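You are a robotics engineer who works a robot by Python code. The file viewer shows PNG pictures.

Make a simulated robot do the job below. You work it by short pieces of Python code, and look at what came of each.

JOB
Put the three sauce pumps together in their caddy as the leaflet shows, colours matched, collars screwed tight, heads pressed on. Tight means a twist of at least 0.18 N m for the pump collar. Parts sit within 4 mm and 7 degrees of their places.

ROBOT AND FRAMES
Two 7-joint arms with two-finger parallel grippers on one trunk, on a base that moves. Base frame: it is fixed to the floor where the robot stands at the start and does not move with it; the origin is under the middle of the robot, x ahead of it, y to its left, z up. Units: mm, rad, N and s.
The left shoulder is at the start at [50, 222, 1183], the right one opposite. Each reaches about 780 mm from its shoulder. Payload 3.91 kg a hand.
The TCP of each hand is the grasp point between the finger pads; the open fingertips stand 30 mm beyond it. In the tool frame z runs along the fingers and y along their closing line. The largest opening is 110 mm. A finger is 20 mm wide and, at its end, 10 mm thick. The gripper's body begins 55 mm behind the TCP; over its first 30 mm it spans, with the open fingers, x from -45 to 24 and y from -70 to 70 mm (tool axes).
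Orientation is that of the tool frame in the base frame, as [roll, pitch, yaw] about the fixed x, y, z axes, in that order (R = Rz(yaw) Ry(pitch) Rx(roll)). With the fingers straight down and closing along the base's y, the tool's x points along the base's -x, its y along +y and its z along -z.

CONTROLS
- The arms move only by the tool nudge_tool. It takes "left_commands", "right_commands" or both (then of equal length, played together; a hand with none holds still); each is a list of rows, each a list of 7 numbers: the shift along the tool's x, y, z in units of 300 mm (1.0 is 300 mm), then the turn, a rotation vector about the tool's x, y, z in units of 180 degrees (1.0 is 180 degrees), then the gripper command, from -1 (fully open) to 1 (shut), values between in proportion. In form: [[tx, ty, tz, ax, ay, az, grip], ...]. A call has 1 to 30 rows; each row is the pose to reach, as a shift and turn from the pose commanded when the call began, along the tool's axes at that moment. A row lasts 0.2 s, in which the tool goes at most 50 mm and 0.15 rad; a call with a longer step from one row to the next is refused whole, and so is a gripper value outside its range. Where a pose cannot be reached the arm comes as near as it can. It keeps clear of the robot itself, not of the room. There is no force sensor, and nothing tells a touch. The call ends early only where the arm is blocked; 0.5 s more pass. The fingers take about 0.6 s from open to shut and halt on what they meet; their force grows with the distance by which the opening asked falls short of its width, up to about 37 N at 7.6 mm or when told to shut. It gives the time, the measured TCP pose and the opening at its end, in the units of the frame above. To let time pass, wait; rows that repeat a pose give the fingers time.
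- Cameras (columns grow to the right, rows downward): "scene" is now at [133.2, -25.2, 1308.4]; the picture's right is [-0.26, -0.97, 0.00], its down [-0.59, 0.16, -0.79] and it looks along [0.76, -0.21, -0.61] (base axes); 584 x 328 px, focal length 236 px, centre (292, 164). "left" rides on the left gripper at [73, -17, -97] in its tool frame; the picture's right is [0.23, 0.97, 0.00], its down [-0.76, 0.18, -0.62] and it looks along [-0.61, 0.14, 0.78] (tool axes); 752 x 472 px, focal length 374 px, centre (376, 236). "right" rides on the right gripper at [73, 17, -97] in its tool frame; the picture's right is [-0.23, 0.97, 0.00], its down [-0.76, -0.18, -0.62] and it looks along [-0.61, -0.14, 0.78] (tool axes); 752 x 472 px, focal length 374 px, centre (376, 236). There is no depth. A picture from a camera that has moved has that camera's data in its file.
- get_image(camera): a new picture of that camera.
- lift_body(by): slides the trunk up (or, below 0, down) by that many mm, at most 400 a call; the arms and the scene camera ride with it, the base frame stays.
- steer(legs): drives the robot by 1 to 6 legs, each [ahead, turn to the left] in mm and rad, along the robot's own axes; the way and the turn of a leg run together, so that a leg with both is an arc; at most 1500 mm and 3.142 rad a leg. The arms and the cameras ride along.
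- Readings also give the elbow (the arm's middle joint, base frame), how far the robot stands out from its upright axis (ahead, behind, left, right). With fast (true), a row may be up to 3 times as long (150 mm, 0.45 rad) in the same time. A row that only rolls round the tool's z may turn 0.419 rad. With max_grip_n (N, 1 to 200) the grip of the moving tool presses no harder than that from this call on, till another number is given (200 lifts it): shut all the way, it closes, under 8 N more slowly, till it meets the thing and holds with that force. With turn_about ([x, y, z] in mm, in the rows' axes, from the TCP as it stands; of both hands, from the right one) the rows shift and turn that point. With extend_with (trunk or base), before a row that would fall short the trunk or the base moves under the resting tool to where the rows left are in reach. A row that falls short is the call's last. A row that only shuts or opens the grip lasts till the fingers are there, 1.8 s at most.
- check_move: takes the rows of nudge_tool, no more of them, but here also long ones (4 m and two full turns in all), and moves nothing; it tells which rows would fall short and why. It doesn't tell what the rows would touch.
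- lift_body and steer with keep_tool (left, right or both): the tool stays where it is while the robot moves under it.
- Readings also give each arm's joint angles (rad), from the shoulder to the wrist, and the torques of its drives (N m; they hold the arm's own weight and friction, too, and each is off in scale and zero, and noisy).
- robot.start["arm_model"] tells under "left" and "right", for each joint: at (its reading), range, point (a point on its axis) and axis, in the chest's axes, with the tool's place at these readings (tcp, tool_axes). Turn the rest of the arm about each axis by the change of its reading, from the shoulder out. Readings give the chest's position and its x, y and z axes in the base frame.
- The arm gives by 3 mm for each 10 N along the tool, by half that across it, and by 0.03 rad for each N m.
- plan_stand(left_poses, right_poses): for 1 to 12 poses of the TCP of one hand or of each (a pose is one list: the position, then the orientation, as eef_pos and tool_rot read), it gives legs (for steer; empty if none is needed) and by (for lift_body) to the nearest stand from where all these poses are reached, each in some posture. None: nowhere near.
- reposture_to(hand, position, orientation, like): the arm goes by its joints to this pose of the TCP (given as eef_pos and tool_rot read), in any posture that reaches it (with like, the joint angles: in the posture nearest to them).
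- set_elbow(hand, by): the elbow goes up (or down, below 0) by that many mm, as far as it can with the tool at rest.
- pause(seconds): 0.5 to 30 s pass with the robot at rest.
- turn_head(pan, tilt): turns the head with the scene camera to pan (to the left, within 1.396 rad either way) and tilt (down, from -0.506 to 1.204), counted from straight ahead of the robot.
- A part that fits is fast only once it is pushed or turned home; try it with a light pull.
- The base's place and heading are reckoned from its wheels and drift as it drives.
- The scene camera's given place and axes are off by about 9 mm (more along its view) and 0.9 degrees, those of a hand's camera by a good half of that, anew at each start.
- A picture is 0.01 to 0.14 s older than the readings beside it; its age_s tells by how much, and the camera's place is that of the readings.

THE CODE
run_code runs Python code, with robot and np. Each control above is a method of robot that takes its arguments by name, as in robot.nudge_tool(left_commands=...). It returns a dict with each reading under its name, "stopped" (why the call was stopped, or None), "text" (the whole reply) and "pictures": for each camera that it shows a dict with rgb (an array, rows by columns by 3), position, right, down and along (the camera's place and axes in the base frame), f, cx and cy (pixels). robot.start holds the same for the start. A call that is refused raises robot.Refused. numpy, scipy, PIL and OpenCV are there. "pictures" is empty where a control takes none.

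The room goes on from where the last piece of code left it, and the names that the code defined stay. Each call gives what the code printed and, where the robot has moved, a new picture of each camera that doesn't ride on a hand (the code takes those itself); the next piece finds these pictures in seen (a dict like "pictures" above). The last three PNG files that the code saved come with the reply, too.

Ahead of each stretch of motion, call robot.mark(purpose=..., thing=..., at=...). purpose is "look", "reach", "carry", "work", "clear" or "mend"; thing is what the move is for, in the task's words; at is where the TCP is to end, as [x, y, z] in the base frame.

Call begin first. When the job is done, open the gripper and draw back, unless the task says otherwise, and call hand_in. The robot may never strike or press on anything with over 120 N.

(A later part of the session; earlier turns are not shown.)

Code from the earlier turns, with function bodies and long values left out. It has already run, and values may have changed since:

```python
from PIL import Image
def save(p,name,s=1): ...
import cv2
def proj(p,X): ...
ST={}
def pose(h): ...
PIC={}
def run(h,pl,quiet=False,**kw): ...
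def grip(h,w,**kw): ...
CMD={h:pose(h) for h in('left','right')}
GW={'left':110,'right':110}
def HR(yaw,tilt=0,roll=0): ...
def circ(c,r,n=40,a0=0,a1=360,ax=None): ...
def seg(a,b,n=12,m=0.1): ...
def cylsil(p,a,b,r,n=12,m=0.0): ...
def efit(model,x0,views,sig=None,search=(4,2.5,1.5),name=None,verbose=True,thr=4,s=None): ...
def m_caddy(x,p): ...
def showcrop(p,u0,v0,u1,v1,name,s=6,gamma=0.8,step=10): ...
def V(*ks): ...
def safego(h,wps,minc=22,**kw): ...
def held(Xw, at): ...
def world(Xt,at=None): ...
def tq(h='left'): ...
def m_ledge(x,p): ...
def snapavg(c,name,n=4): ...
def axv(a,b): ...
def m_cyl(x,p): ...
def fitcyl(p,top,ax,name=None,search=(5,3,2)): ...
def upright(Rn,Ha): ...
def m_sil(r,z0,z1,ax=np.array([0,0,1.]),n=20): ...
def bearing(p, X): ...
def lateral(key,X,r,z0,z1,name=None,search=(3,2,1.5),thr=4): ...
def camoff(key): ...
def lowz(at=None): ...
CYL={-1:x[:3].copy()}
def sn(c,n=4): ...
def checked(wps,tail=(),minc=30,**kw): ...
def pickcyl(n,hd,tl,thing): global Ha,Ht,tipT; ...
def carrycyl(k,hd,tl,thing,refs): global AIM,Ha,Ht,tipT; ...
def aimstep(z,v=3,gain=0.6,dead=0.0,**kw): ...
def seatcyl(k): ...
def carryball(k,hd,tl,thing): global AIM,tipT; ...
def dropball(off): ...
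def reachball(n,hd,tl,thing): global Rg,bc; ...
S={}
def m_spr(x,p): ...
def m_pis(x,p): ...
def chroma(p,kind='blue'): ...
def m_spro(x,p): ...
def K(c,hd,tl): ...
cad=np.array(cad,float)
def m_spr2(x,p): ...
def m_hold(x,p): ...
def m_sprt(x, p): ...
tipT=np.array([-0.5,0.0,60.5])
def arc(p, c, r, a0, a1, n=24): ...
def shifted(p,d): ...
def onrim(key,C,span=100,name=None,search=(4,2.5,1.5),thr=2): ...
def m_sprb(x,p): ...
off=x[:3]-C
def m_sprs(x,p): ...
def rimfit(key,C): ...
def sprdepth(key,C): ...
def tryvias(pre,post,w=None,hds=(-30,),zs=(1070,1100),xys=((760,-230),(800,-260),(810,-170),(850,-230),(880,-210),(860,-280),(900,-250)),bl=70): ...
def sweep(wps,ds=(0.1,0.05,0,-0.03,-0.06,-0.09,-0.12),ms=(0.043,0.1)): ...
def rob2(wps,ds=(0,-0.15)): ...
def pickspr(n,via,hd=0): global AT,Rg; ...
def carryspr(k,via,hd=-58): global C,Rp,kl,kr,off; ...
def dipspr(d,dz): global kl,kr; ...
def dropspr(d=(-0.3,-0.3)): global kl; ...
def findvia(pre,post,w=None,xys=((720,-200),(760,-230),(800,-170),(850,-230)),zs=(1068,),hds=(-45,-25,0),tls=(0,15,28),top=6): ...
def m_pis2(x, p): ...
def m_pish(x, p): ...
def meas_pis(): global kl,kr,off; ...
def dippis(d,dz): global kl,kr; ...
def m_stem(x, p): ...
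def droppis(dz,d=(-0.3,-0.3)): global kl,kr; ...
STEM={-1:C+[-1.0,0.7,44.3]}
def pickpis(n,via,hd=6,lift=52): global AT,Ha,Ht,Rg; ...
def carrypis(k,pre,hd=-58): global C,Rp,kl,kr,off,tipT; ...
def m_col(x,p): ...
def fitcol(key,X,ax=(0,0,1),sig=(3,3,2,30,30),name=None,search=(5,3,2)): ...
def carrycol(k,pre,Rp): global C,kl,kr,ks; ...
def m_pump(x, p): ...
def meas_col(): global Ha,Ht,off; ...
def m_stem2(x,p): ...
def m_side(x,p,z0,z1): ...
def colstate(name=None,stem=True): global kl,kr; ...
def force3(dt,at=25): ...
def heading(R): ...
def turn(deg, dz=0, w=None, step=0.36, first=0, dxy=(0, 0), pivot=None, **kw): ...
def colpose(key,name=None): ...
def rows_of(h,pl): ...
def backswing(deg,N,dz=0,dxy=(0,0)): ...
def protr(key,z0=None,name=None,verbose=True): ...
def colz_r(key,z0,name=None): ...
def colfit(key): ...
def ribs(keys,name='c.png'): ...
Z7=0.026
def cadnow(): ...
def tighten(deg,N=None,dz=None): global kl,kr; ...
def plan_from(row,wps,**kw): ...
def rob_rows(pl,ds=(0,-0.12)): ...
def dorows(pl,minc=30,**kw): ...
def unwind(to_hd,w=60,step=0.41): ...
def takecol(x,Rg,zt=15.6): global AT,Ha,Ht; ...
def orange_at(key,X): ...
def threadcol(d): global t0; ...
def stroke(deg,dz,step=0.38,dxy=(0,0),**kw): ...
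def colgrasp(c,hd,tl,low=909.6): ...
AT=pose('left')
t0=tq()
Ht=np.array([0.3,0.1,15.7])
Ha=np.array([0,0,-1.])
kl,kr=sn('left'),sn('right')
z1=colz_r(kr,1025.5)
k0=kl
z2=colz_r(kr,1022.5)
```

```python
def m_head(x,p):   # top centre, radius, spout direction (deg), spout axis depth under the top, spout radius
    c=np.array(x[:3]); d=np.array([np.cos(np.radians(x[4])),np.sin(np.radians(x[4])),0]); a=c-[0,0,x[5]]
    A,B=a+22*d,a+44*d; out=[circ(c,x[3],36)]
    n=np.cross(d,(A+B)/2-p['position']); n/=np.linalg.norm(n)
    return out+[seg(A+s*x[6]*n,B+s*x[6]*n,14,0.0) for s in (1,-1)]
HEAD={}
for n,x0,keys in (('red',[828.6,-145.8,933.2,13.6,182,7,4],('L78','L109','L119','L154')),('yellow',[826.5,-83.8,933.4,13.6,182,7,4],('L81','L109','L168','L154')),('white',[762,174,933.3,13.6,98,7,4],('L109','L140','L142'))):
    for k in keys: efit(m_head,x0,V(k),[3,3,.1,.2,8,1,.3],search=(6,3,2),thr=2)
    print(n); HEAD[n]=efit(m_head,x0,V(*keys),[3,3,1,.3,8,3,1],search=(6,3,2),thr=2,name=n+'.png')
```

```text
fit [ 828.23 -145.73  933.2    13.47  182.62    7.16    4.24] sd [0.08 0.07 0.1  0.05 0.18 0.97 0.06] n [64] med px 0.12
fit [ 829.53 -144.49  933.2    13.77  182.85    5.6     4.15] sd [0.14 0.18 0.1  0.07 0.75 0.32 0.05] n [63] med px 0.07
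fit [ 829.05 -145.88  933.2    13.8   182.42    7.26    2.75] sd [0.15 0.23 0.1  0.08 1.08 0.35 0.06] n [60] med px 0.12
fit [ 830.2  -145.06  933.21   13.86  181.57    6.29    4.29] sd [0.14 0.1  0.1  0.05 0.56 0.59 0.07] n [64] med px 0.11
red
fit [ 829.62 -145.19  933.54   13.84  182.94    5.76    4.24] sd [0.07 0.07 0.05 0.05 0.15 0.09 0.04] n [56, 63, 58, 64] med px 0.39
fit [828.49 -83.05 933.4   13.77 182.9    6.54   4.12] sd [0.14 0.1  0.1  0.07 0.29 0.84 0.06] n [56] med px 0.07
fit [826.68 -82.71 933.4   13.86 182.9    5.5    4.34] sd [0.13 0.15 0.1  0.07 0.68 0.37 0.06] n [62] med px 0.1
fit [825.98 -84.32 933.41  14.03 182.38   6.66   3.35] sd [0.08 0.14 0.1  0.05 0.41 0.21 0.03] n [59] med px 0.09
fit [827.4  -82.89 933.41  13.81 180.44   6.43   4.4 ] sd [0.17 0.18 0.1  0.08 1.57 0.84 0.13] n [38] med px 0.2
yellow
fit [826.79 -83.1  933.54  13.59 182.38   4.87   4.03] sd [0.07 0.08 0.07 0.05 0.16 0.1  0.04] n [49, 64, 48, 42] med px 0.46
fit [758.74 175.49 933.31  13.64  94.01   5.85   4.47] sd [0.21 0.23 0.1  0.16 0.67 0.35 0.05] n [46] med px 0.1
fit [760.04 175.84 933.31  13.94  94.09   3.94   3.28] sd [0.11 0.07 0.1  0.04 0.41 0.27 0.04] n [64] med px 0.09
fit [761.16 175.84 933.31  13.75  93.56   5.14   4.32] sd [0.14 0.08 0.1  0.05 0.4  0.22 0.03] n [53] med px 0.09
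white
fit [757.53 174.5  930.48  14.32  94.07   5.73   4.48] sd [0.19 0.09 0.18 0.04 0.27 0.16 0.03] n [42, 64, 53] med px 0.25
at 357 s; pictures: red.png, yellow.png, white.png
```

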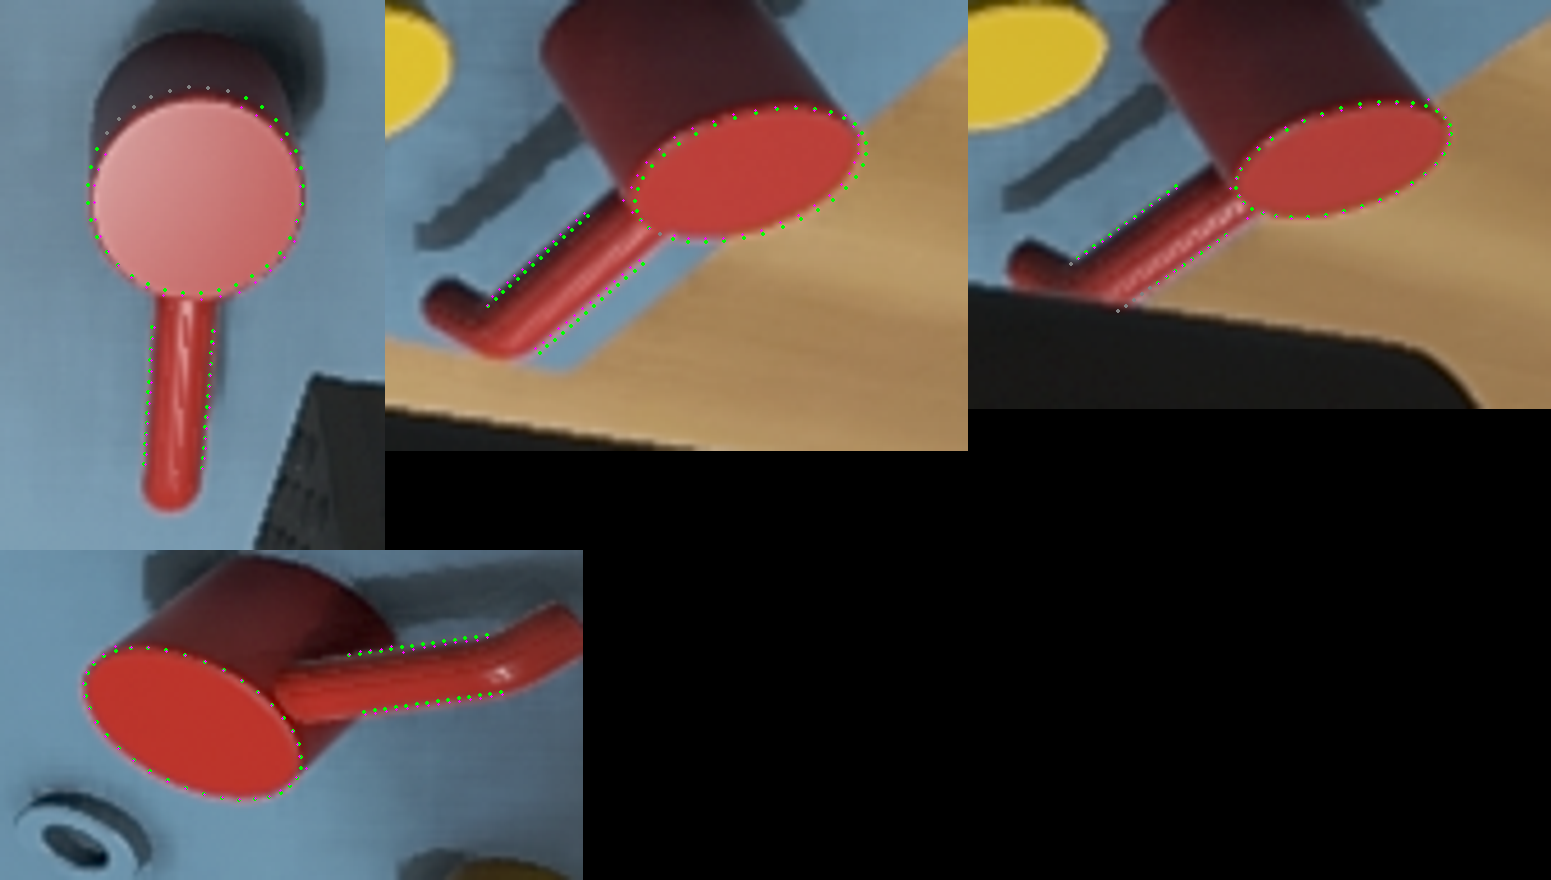

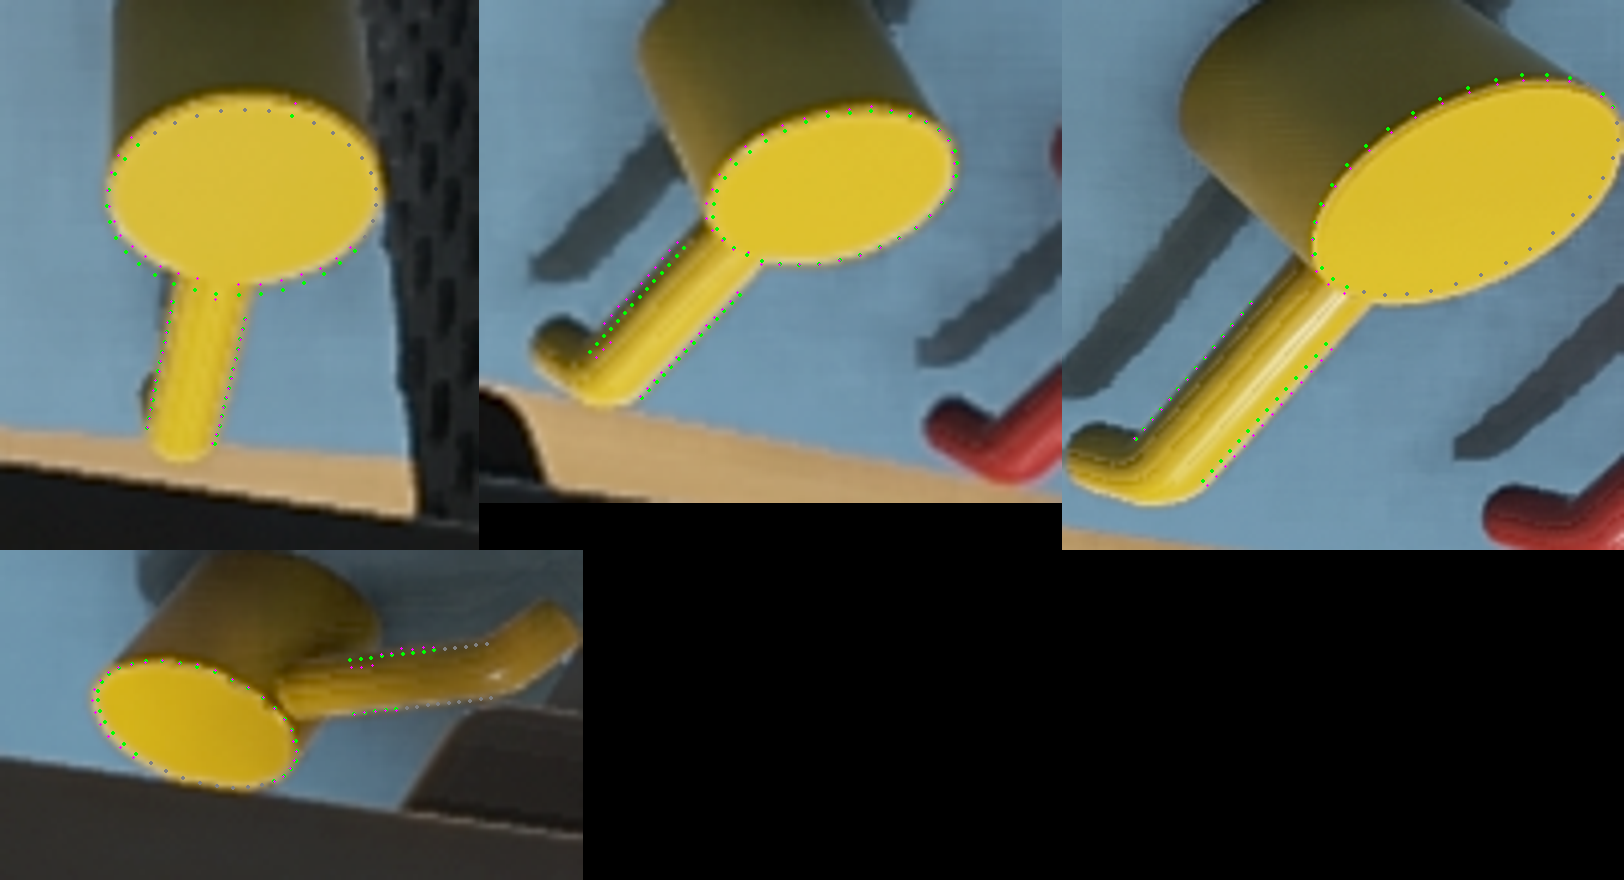

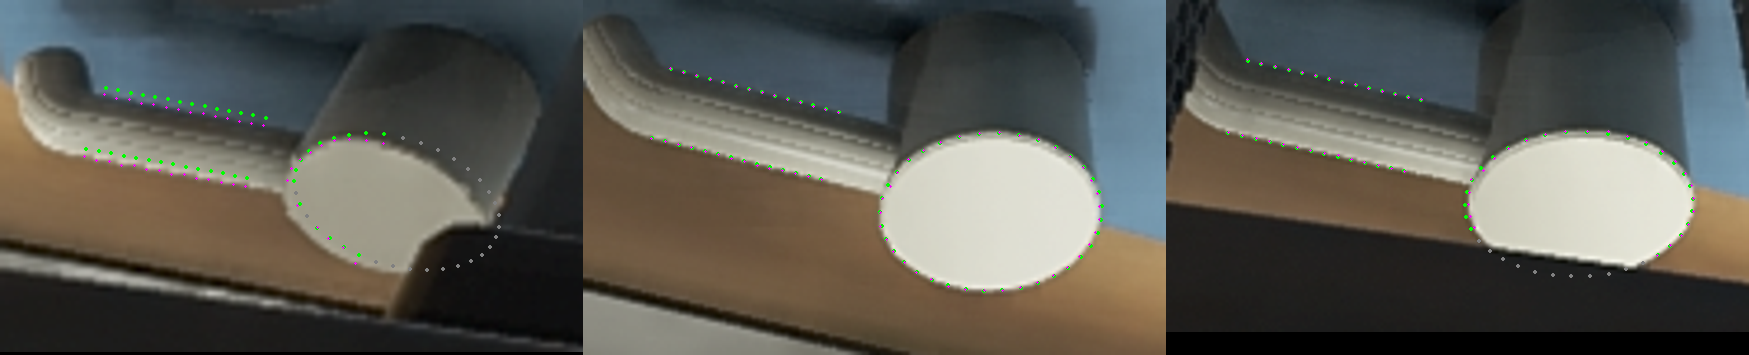

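```python
HEAD={'red':np.array([829.2,-145.3,933.3,182.7]),'yellow':np.array([826.8,-83.2,933.3,182.6]),'white':np.array([760.3,175.7,933.3,93.5])}
P,R=CMD['left']; Rg=HR(2.6); G=np.r_[HEAD['red'][:2],939.6]-[-0.7,0.2,-1.0]
for uh in (-112,-80,-50):
    u=unwind(uh)
    pl=u+plan_from(u[-1],[(P+[0,0,72],HR(uh+27),60,14),([770,-250,1095],HR(max(-35,uh+45)),50,70),(G+[-2,-10,85],Rg,44,30),(G+[0,0,36],Rg,44),(G,Rg,42)])
    print(uh,len(pl),rob_rows(pl,ds=(0,-0.15,-0.3)))
```

```text
-112 29 [([78, 126], np.float64(0.0), [-0.52, 1.97, -0.35, 1.5, -0.99, 0.78, 1.0]), ([52, 126], np.float64(0.0), [-0.01, 1.68, -0.5, 1.5, -1.41, 1.07, 1.15]), ([47, 126], np.float64(0.1), [0.1, 1.66, -0.59, 1.5, -1.43, 1.1, 1.15])]
-80 28 [([77, 126], np.float64(0.0), [-0.5, 1.95, -0.34, 1.5, -1.02, 0.8, 1.02]), ([56, 126], np.float64(0.0), [-0.07, 1.69, -0.45, 1.5, -1.39, 1.06, 1.14]), ([49, 126], np.float64(0.0), [0.05, 1.67, -0.55, 1.5, -1.42, 1.09, 1.15])]
-50 28 [([74, 114], np.float64(0.0), [-0.4, 1.86, -0.33, 1.5, -1.16, 0.88, 1.08]), ([65, 114], np.float64(0.0), [-0.2, 1.74, -0.38, 1.5, -1.33, 1.01, 1.13]), ([56, 114], np.float64(0.0), [-0.08, 1.69, -0.45, 1.5, -1.39, 1.06, 1.14])]
at 357 s; pictures: none, as the robot has not moved
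```

```python
u=unwind(-95); robot.mark(purpose='reach',thing='red pump head',at=G.tolist())
pl=u+plan_from(u[-1],[(P+[0,0,74],HR(-68),60,14),([770,-250,1098],HR(-35),50,70),(G+[-2,-10,85],Rg,44,30),(G+[0,0,36],Rg,44)])
dorows(pl,max_grip_n=30)
k=sn('left'); kr=sn('right'); ks=sn('scene'); save(PIC[k],'left.png',1.5); save(PIC[kr],'right.png',2); print(k,kr,ks); REF=(kr,ks)
def fithead(k,X,name=None,sig=(3,3,.3,.1,5,.5,.2)):
    return efit(m_head,[*X[:3],13.8,X[3],5.8,4.2],V(k),list(sig),search=(6,3,2),thr=2,name=name)
x=fithead(k,HEAD['red'],'a.png'); print('in hand',held(x[:3],pose('left')))
for kk in (1,0,-1):
    C=np.r_[CYL[kk][:2],1016.3]; print(kk,'collar',colz_r(kr,1020))
```

```text
27 [([91, 126], np.float64(0.0), [-0.38, 2.04, -0.45, 1.54, -0.93, 0.82, 0.97]), ([81, 126], np.float64(0.0), [-0.09, 1.83, -0.47, 1.54, -1.25, 1.03, 1.11])]
every row is in reach
left t 364.1 at [ 830.1 -145.7  977.1] err [ 0.2 -0.2  0.5] rot [ 1.8 -3.9  6.6] w 43.6 elbow [691.6, 62.6, 1307.0] q [-0.058, 1.819, -0.485, 1.545, -1.272, 1.052, 1.126] stopped None
   clear now (79, 157)
L212 R213 S214
fit [ 828.4  -146.1   933.17   13.65  182.59    5.86    4.3 ] sd [0.16 0.06 0.29 0.04 0.13 0.49 0.04] n [64] med px 0.14
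in hand [-1.897  0.38  43.921]
1 collar [  -0.18 1019.68]
0 collar [   2.1  1020.47]
-1 collar [   1.22 1019.61]
at 364 s; pictures: scene, left.png, right.png, a.png
```

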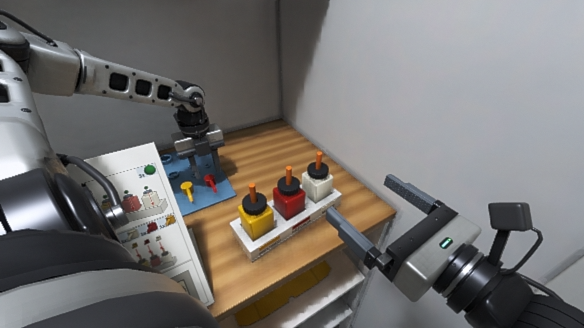

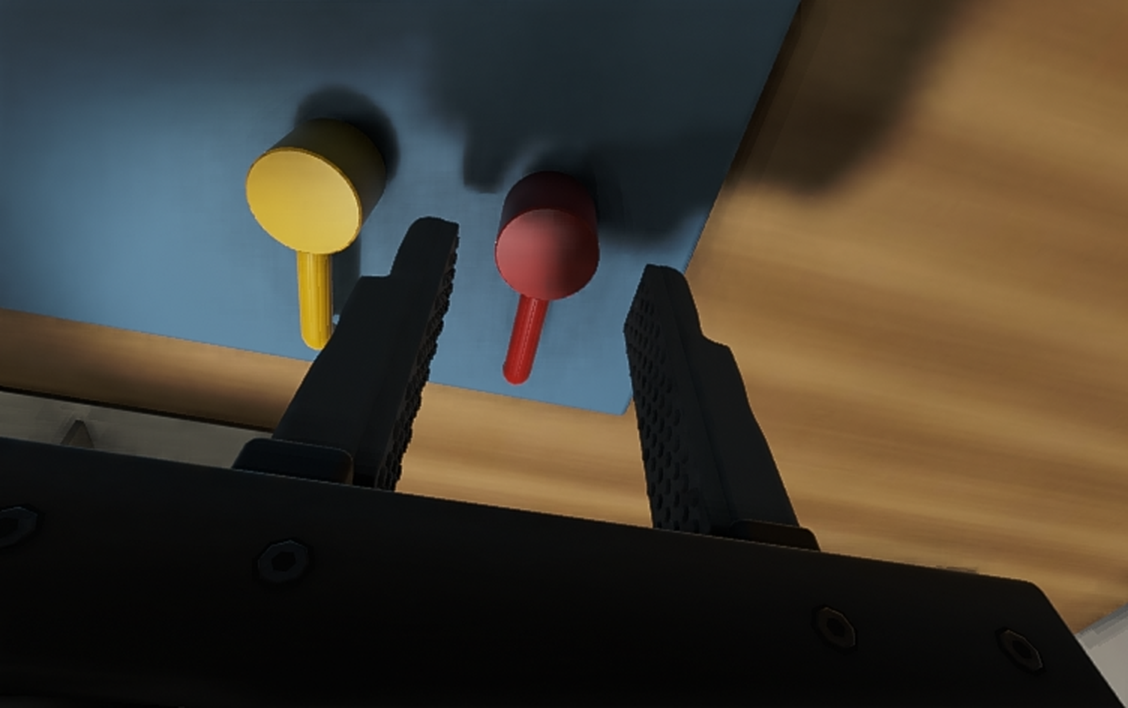

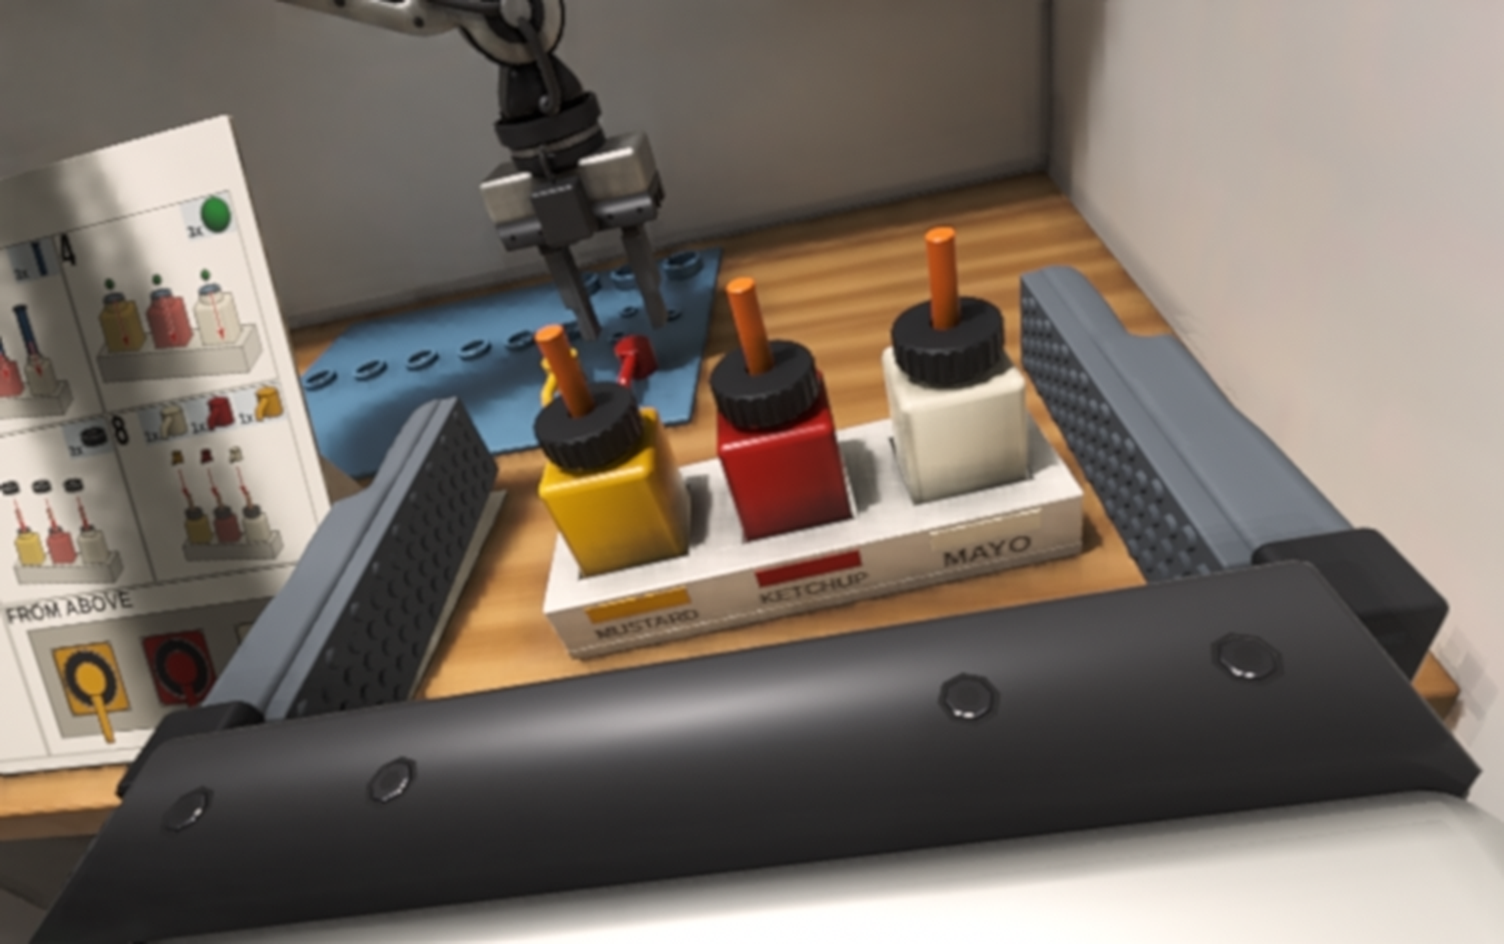

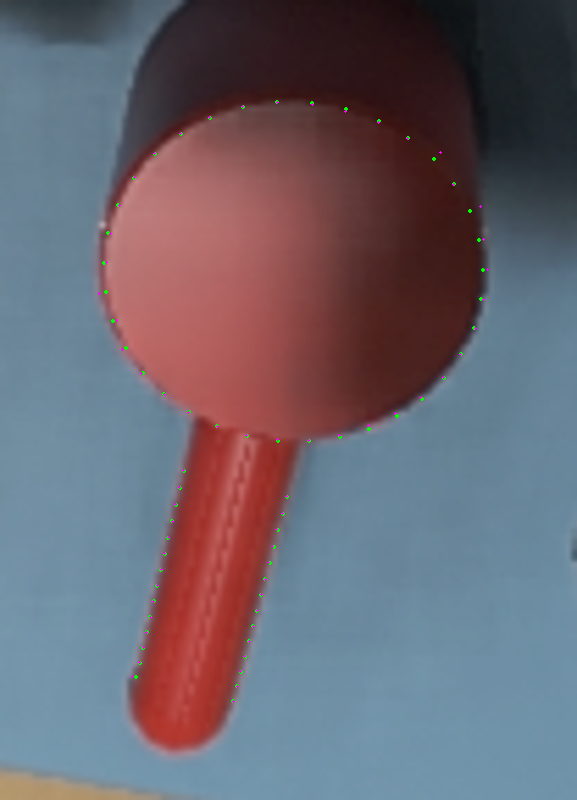

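```python
def takehead(x,Rg,zt=6.8,w=40):
    global Ht,Ha,AT,Hs
    h=held(x[:3],pose('left')); P,R=CMD['left']; G=P+R@(h-[0,0,zt])*[0.7,0.7,1]
    safego('left',[(G+[0,0,10],Rg,w+2),(G,Rg,w)],v=16,acc=10,vend=4,blend=6)
    k=sn('left'); y=fithead(k,[*x[:3],x[4]]); h=held(y[:3],pose('left')); print('in hand',h,'finger',lowz()); assert abs(h[0])<2 and abs(h[1])<2
    grip('left',0,max_grip_n=30); k=sn('left'); AT=pose('left'); print(k); save(PIC[k],'left.png',1.5)
    y=fithead(k,[*y[:3],y[4]],'a.png'); Ht=held(y[:3],AT); Ha=AT[1].T@[0,0,1.]; Hs=y[4]-heading(AT[1]); print(Ht,Ha,'spout - heading',Hs)
takehead(x,Rg)
# the stems, from the two cameras at rest
def stemfit(kk,keys,name=None):
    C=np.r_[CYL[kk][:2],1016.3]; vs=[]
    for key in keys:
        p=V(key)[0]; d=efit(m_caddy,cad,[p],[3,3,.01,.3,.01,.01,.01,.01],search=(3,2,1.5),verbose=False)[:2]-cad[:2]; vs.append(shifted(p,[*d,0]))
    def m(x,p):
        top=np.array(x[:3]); return [circ(top-[0,0,0.7],5.6,24)]+cylsil(p,top-[0,0,3],top-[0,0,22],x[3],14)
    return efit(m,[*STEM[kk],5.7],vs,[2,2,1,.3],search=(3,2,1.5),thr=2,name=name)
for kk in (1,0,-1): s=stemfit(kk,REF,name='b.png' if kk==0 else None); print(kk,s[:3]-STEM[kk])
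print('before'); 
for kk in (0,-1): s=stemfit(kk,('R138','S139')); print(kk,s[:3]-STEM[kk])
```

```text
rows 4 clear arm/hand [ 57 160] ik err 0.1 q end [-0.12  1.7  -0.42  1.51 -1.38  1.05  1.15] elbow [ 697.   69. 1270.]
left t 365.4 at [ 829.1 -147.   939.9] err [ 0.5 -1.2  0.4] rot [ 3.8 -3.8  4.6] w 40.7 elbow [696.5, 68.9, 1270.8] q [-0.129, 1.702, -0.407, 1.506, -1.388, 1.052, 1.154] stopped None
   clear now (56, 175) chest z 1241.0
fit [ 829.32 -145.81  933.27   13.88  182.68    5.69    4.3 ] sd [0.2  0.05 0.28 0.05 0.12 0.47 0.04] n [64] med px 0.08
in hand [ 0.254 -1.155  6.632] finger 909.7977665984902
left t 366.1 at [ 829.2 -147.   939.7] err [ 0.6 -1.2  0.2] rot [ 3.8 -3.8  4.6] w 27.0 elbow [696.5, 68.9, 1270.8] q [-0.129, 1.702, -0.407, 1.504, -1.388, 1.052, 1.154] stopped None
L216
fit [ 828.89 -147.04  933.37   13.86  182.36    5.63    4.28] sd [0.2  0.07 0.28 0.05 0.15 0.47 0.04] n [50] med px 0.09
[-0.337  0.052  6.333] [ 0.004 -0.004 -1.   ] spout - heading 179.49678980128493
fit [ 604.89 -202.24 1062.      6.07] sd [0.21 0.1  0.17 0.08] n [51, 52] med px 0.16
1 [ 0.628 -0.754 -0.701]
fit [ 617.24 -287.12 1062.89    5.97] sd [0.24 0.07 0.17 0.06] n [52, 52] med px 0.13
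0 [-0.497  1.718  0.195]
fit [ 632.33 -371.95 1062.51    5.7 ] sd [0.36 0.07 0.2  0.06] n [52, 52] med px 0.2
-1 [-0.842  0.801 -0.185]
before
fit [ 617.11 -288.6  1062.61    5.6 ] sd [0.24 0.07 0.17 0.06] n [52, 52] med px 0.1
0 [-0.621  0.239 -0.088]
fit [ 633.14 -372.94 1062.91    5.71] sd [0.32 0.07 0.2  0.06] n [52, 52] med px 0.16
-1 [-0.029 -0.189  0.206]
at 366 s; pictures: scene, left.png, a.png, b.png
```

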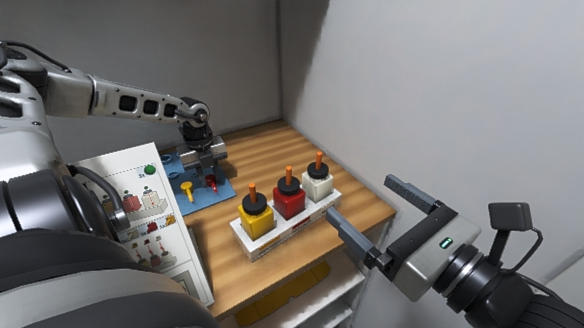

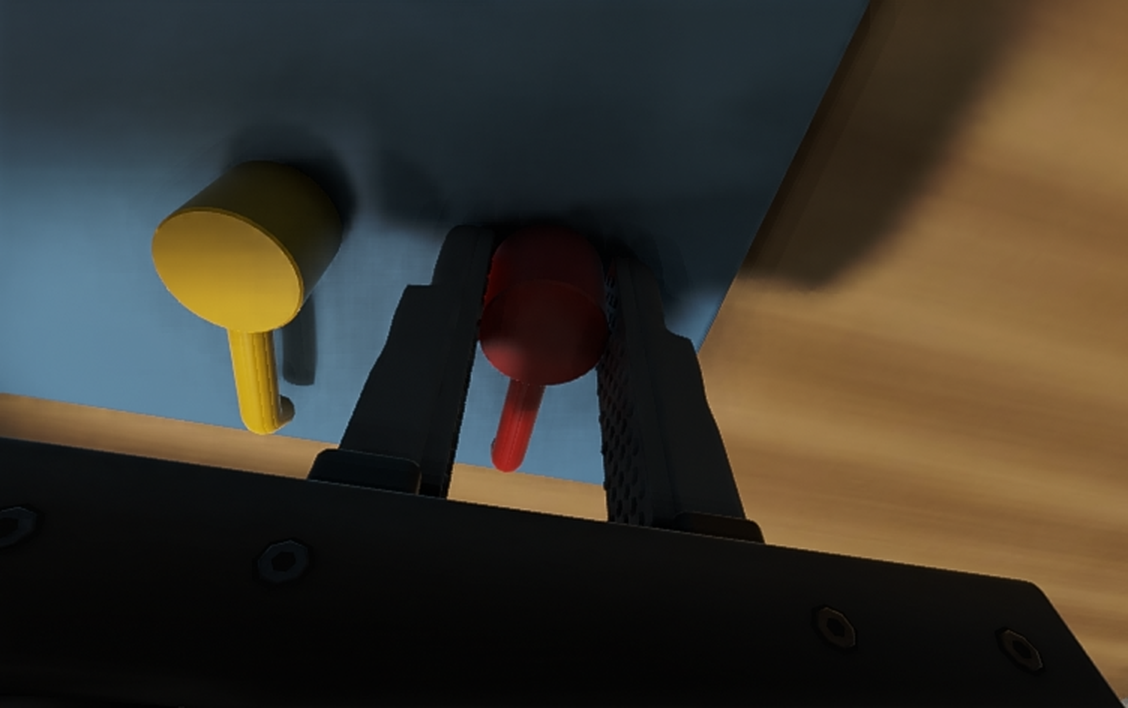

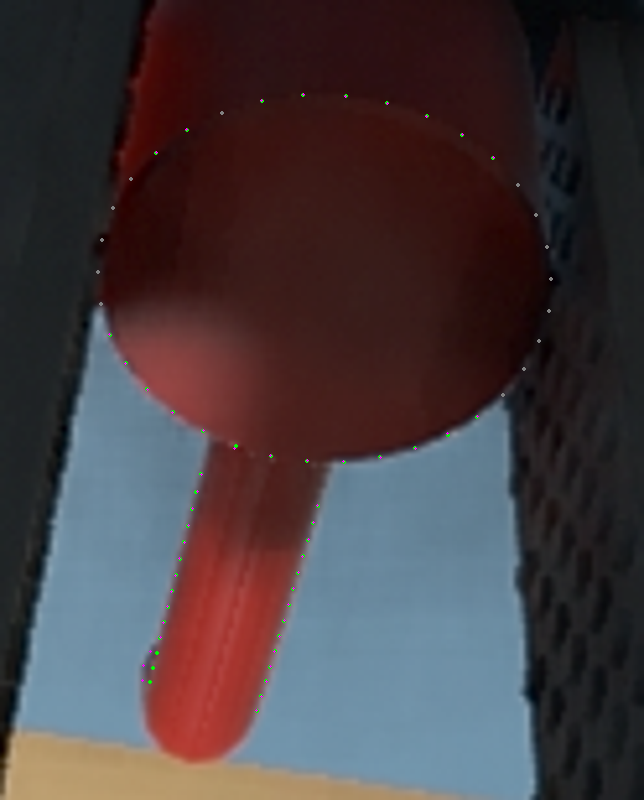

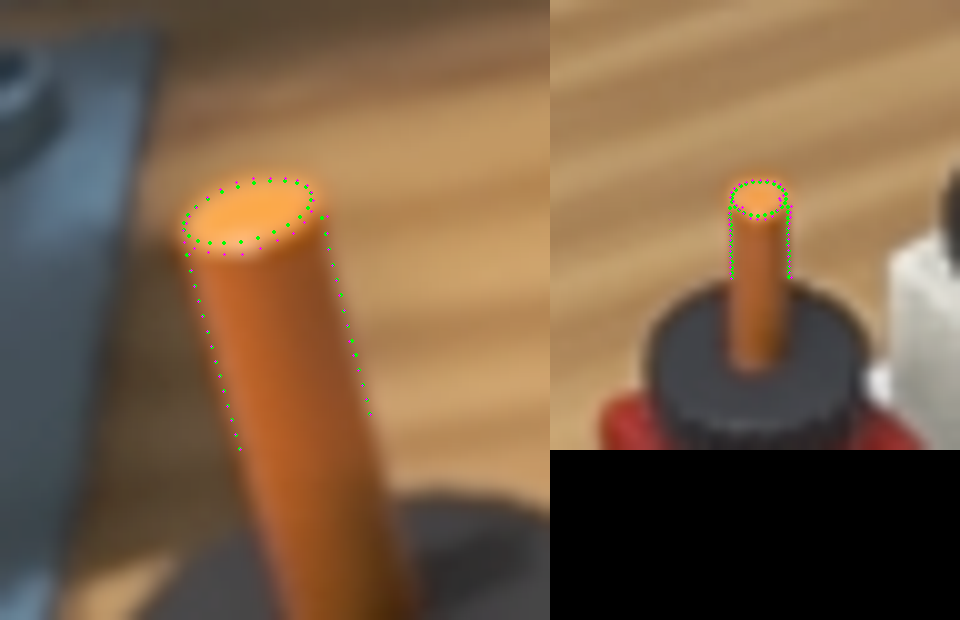

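```python
STEM={1:np.array([604.9,-202.1,1062.7]),0:np.array([617.5,-287.3,1062.7]),-1:np.array([632.4,-371.9,1062.7])}
HH=26.5
def carryhead(k,pre,thing,Rp=None):
    global C,kl,kr,ks,tipT,S
    S=STEM[k]; C=np.r_[S[:2],1016.3]; tipT=Ht-HH*Ha; Rp=upright(HR(188.3-Hs),Ha) if Rp is None else Rp; T=S+[0,0,5]-Rp@tipT-[0.3,-0.4,-0.9]
    robot.mark(purpose='carry',thing=thing,at=(T-[0,0,20]).tolist())
    checked(pre+[(T+[3,2,22],Rp,None,12),(T,Rp)],[(T-[0,0,50],Rp)],v=38,acc=10,vend=3)
    kl,kr,ks=sn('left'),sn('right'),sn('scene'); print(kl,kr,ks)
    showcrop(PIC[kl],290,70,450,280,'c.png',s=4,gamma=0.6)
    u,v=proj(V(kr)[0],S).astype(int); showcrop(PIC[kr],u-50,v-60,u+50,v+70,'d.png',s=7,gamma=0.8)
    u,v=proj(V(ks)[0],S).astype(int); showcrop(PIC[ks],u-30,v-35,u+30,v+35,'e.png',s=12,gamma=0.8)
P,R=CMD['left']; Ha=np.array([0.002,0,-1.])
carryhead(0,[(P+[0,0,42],R,None,18),([770,-215,1120],HR(5,0),None,70)],'red pump head')
```

```text
(59, 93, 0.1, 14, 0.13, array([-0.543,  2.328,  0.187,  2.009, -1.096,  0.923,  1.953]))
every row is in reach
rows 15 clear arm/hand [63 93] ik err 0.1 q end [-0.41  2.32  0.21  1.99 -1.01  1.06  1.9 ] elbow [ 646.  -31. 1422.]
left t 369.4 at [ 616.7 -286.1 1100.6] err [-0.8  0.7 -0.8] rot [-4.6 -6.8  2.3] w 27.0 elbow [642.3, -30.9, 1422.5] q [-0.405, 2.33, 0.195, 2.004, -1.012, 1.045, 1.911] stopped None
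   clear now (164, 144) chest z 1241.0
L217 R218 S219
at 369 s; pictures: scene, c.png, d.png, e.png
```

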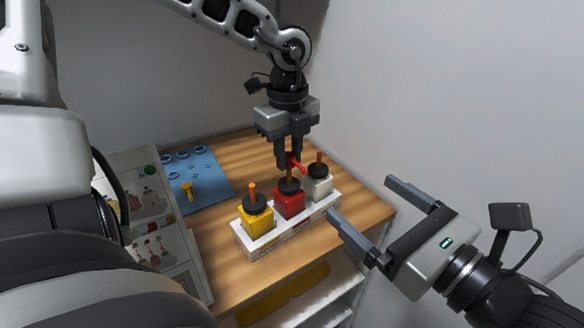

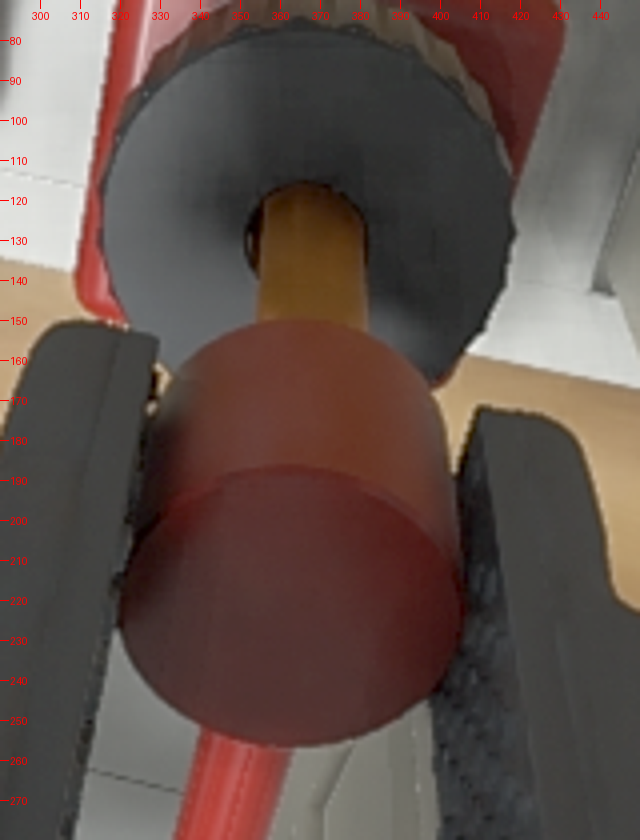

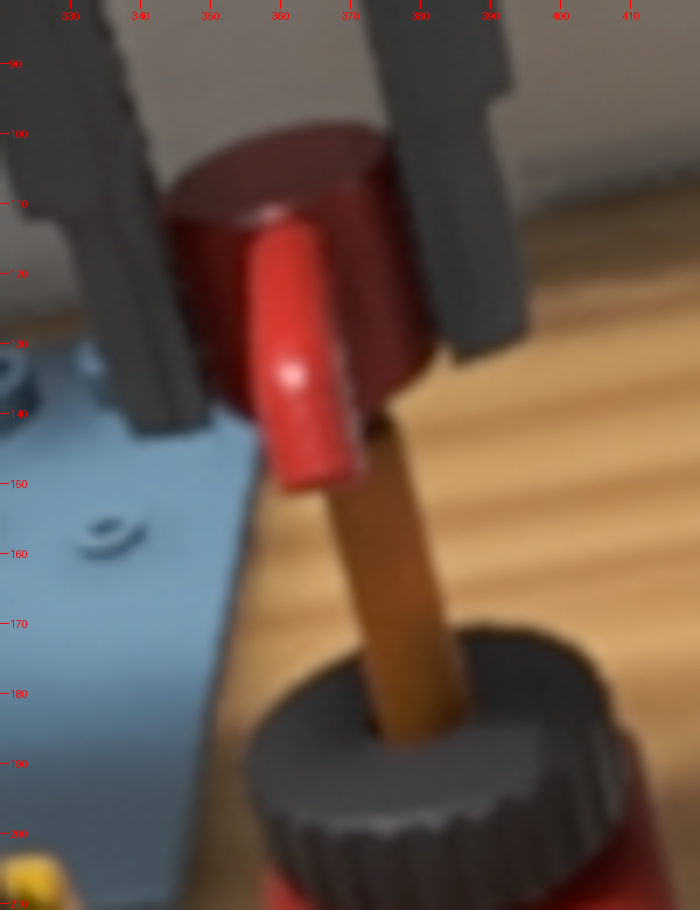

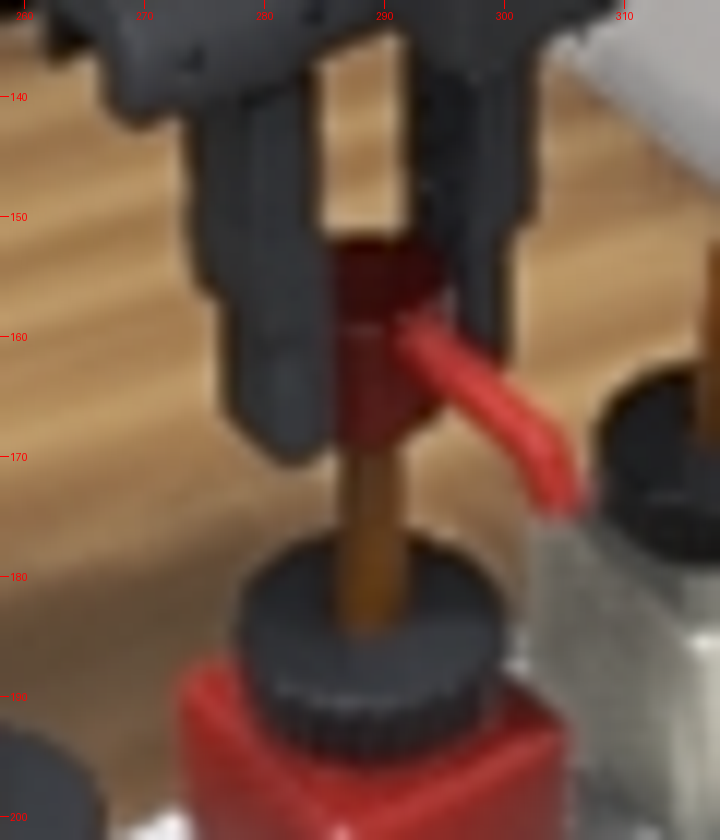

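```python
def refviews(keys):
    vs=[]
    for key in keys:
        p=V(key)[0]; d=efit(m_caddy,cad,[p],[3,3,.01,.3,.01,.01,.01,.01],search=(3,2,1.5),verbose=False)[:2]-cad[:2]; vs.append(shifted(p,[*d,0]))
    return vs
def meas_head(k):
    global off,Ht,tipT
    AT=pose('left'); y=fithead(kl,[*world(Ht),heading(AT[1])+Hs],sig=(2,2,.2,.05,3,.2,.1)); print('in hand',held(y[:3],AT),'spout',y[4])
    tip=y[:3]-HH*(AT[1]@Ha); p=V(kl)[0]
    def mc(x,p): return [arc(p,x[:3],24.05,-110,110,50),arc(p,x[:3],7.2,-80,80,16)]
    c=efit(mc,[*S[:2],1019.5],[p],[3,3,0.7],search=(5,3,2),thr=1.5,name='a.png')
    n=bearing(p,c)
    def ms(x,p): return cylsil(p,[*(c[:2]+n*x[0]),1030],[*(c[:2]+n*(x[0]+x[1])),1046],x[2],16)
    s=efit(ms,[0,0,5.9],[p],[1.5,.3,.2],search=(4,2.5,1.5),thr=2,name='b.png'); lat=s[0]+s[1]*2
    print('tip - collar',(tip-c)[:2].round(2),'tip height',tip[2]-c[2]-43.2,'| stem - collar, sideways',round(lat,2),'dir',n.round(2))
    vs=refviews(REF); st=stemfit(k,REF)
    cc=efit(lambda x,p:[arc(p,x[:3],24.05,100,260,30),arc(p,x[:3],24.05,-80,80,30)],[*S[:2],1019.5],vs,[2,2,.3],search=(3,2,1.5),thr=3)
    d=(st-np.r_[cc,0])[:2]; print('stem - collar by the cameras at rest',d.round(2),'sideways',round(d@n,2))
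    al=np.array([n[1],-n[0]]); d=n*(0.7*lat+0.3*(d@n))+al*np.clip(d@al,-1.2,1.2)*0.6
    off=np.r_[(tip-c)[:2]-d,tip[2]-c[2]-43.2]; print('tip - stem top',off.round(2))
meas_head(0)
```

```text
fit [ 616.51 -286.24 1094.34   13.83  188.24    5.77    4.25] sd [0.13 0.08 0.18 0.03 0.13 0.2  0.03] n [50] med px 0.08
in hand [-0.257  0.075  6.255] spout 188.2402708296023
fit [ 617.98 -286.63 1020.35] sd [0.1  0.06 0.33] n [65] med px 0.36
fit [0.44 0.1  5.97] sd [0.07 0.11 0.03] n [30] med px 0.09
tip - collar [-1.28  0.26] tip height 4.291800597174344 | stem - collar, sideways 0.65 dir [ 0.35 -0.94]
fit [ 617.24 -287.12 1062.89    5.97] sd [0.24 0.07 0.17 0.06] n [52, 52] med px 0.13
fit [ 617.51 -286.44 1019.8 ] sd [0.31 0.13 0.19] n [59, 56] med px 0.33
stem - collar by the cameras at rest [-0.27 -0.68] sideways 0.54
tip - stem top [-1.22  0.95  4.29]
at 369 s; pictures: a.png, b.png
```

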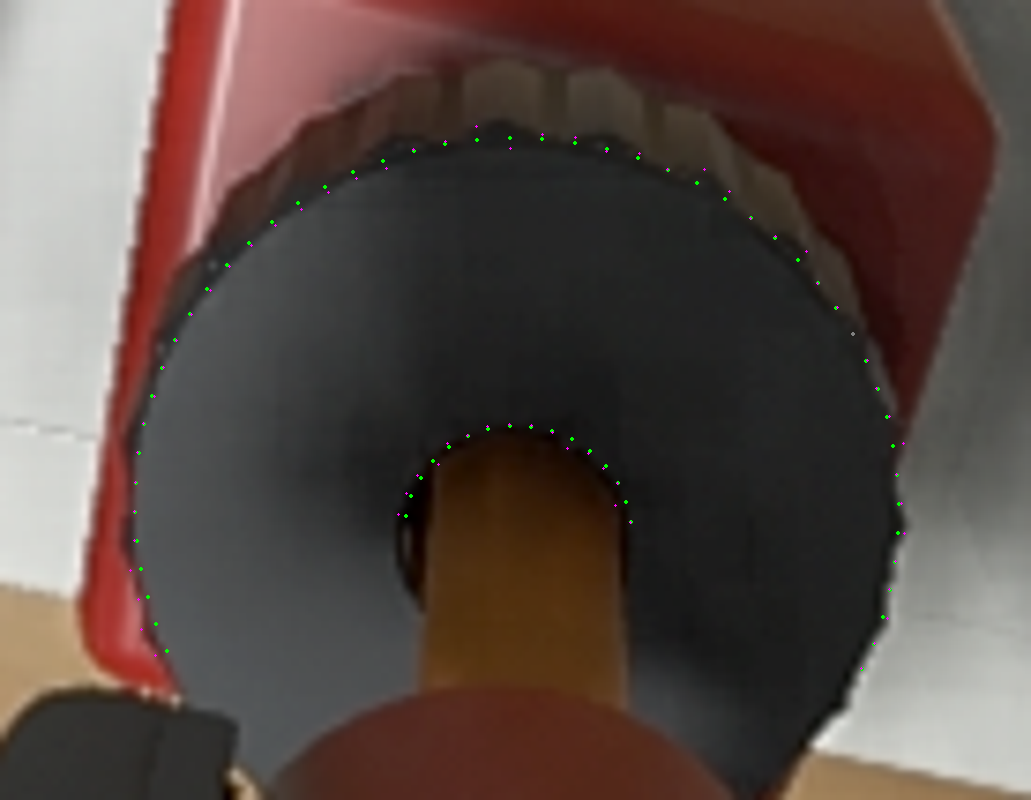

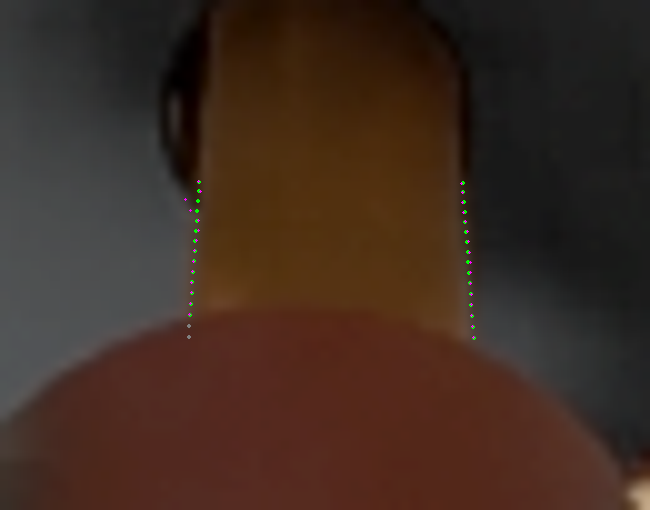

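```python
PR=[]
def hstate(name='c.png'):
    global kl,kr
    kl,kr=sn('left'),sn('right'); AT=pose('left'); F,res=force3(tq()-t0,at=30)
    y=efit(m_head,[*world(Ht),13.8,heading(AT[1])+Hs,5.8,4.2],V(kl),[.3,2,3,.02,3,.1,.05],search=(7,3,2),thr=2,verbose=False); h=held(y[:3],AT)
    print(kl,kr,'cmd z %.1f'%CMD['left'][0][2],'err',(AT[0]-CMD['left'][0]).round(1),'head bottom %.1f'%(y[2]-HH),'slip',(h-Ht).round(2),'spout %.1f'%y[4],'force',F)
    PR.append((CMD['left'][0][2],AT[0][2],F[2]))
    ims=[cv2.resize((255*(PIC[kl]['rgb'][70:310,280:450]/255.)**0.6).astype(np.uint8),None,fx=3.5,fy=3.5,interpolation=cv2.INTER_CUBIC)]
    u,v=proj(V(kr)[0],C).astype(int); ims.append(cv2.resize((255*(PIC[kr]['rgb'][v-90:v+50,u-55:u+55]/255.)**0.7).astype(np.uint8),None,fx=6,fy=6,interpolation=cv2.INTER_CUBIC))
    Image.fromarray(np.hstack(ims)).save(name); return F[2]
t0=tq(); P,R=CMD['left']; d=np.array([0.7,-0.8,0]); w=GW['left']
run('left',[(P+d+[0,0,-z],R,w) for z in (1.5,3.5,6,9,12.5)]); hstate('a.png')
robot.mark(purpose='work',thing='red pump head',at=[*CMD['left'][0][:2],1058.])
P,R=CMD['left']; run('left',[(P+[0,0,-z],R,w) for z in (3,7,11,14)]); hstate('b.png')
```

```text
left t 370.8 at [ 618.7 -287.7 1088.3] err [ 0.5 -0.1 -0.6] rot [-4.6 -6.8  3.3] w 27.0 elbow [645.7, -36.3, 1420.5] q [-0.436, 2.334, 0.192, 2.002, -1.028, 1.014, 1.916] stopped None
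L220 R221 cmd z 1088.9 err [ 0.5 -0.1 -0.6] head bottom 1055.8 slip [ 0.23  0.   -0.32] spout 188.3 force [-0.1  0.6  3.2]
left t 371.8 at [ 618.1 -288.7 1078.6] err [-0.1 -1.1  3.7] rot [-5.4 -7.9  2.3] w 27.0 elbow [647.3, -47.2, 1417.9] q [-0.466, 2.334, 0.185, 2.005, -1.047, 0.981, 1.927] stopped None
L222 R223 cmd z 1074.9 err [-0.1 -1.1  3.7] head bottom 1046.1 slip [ 0.24 -0.01 -0.32] spout 188.2 force [ 0.   1.  10.3]
at 372 s; pictures: scene, a.png, b.png
```

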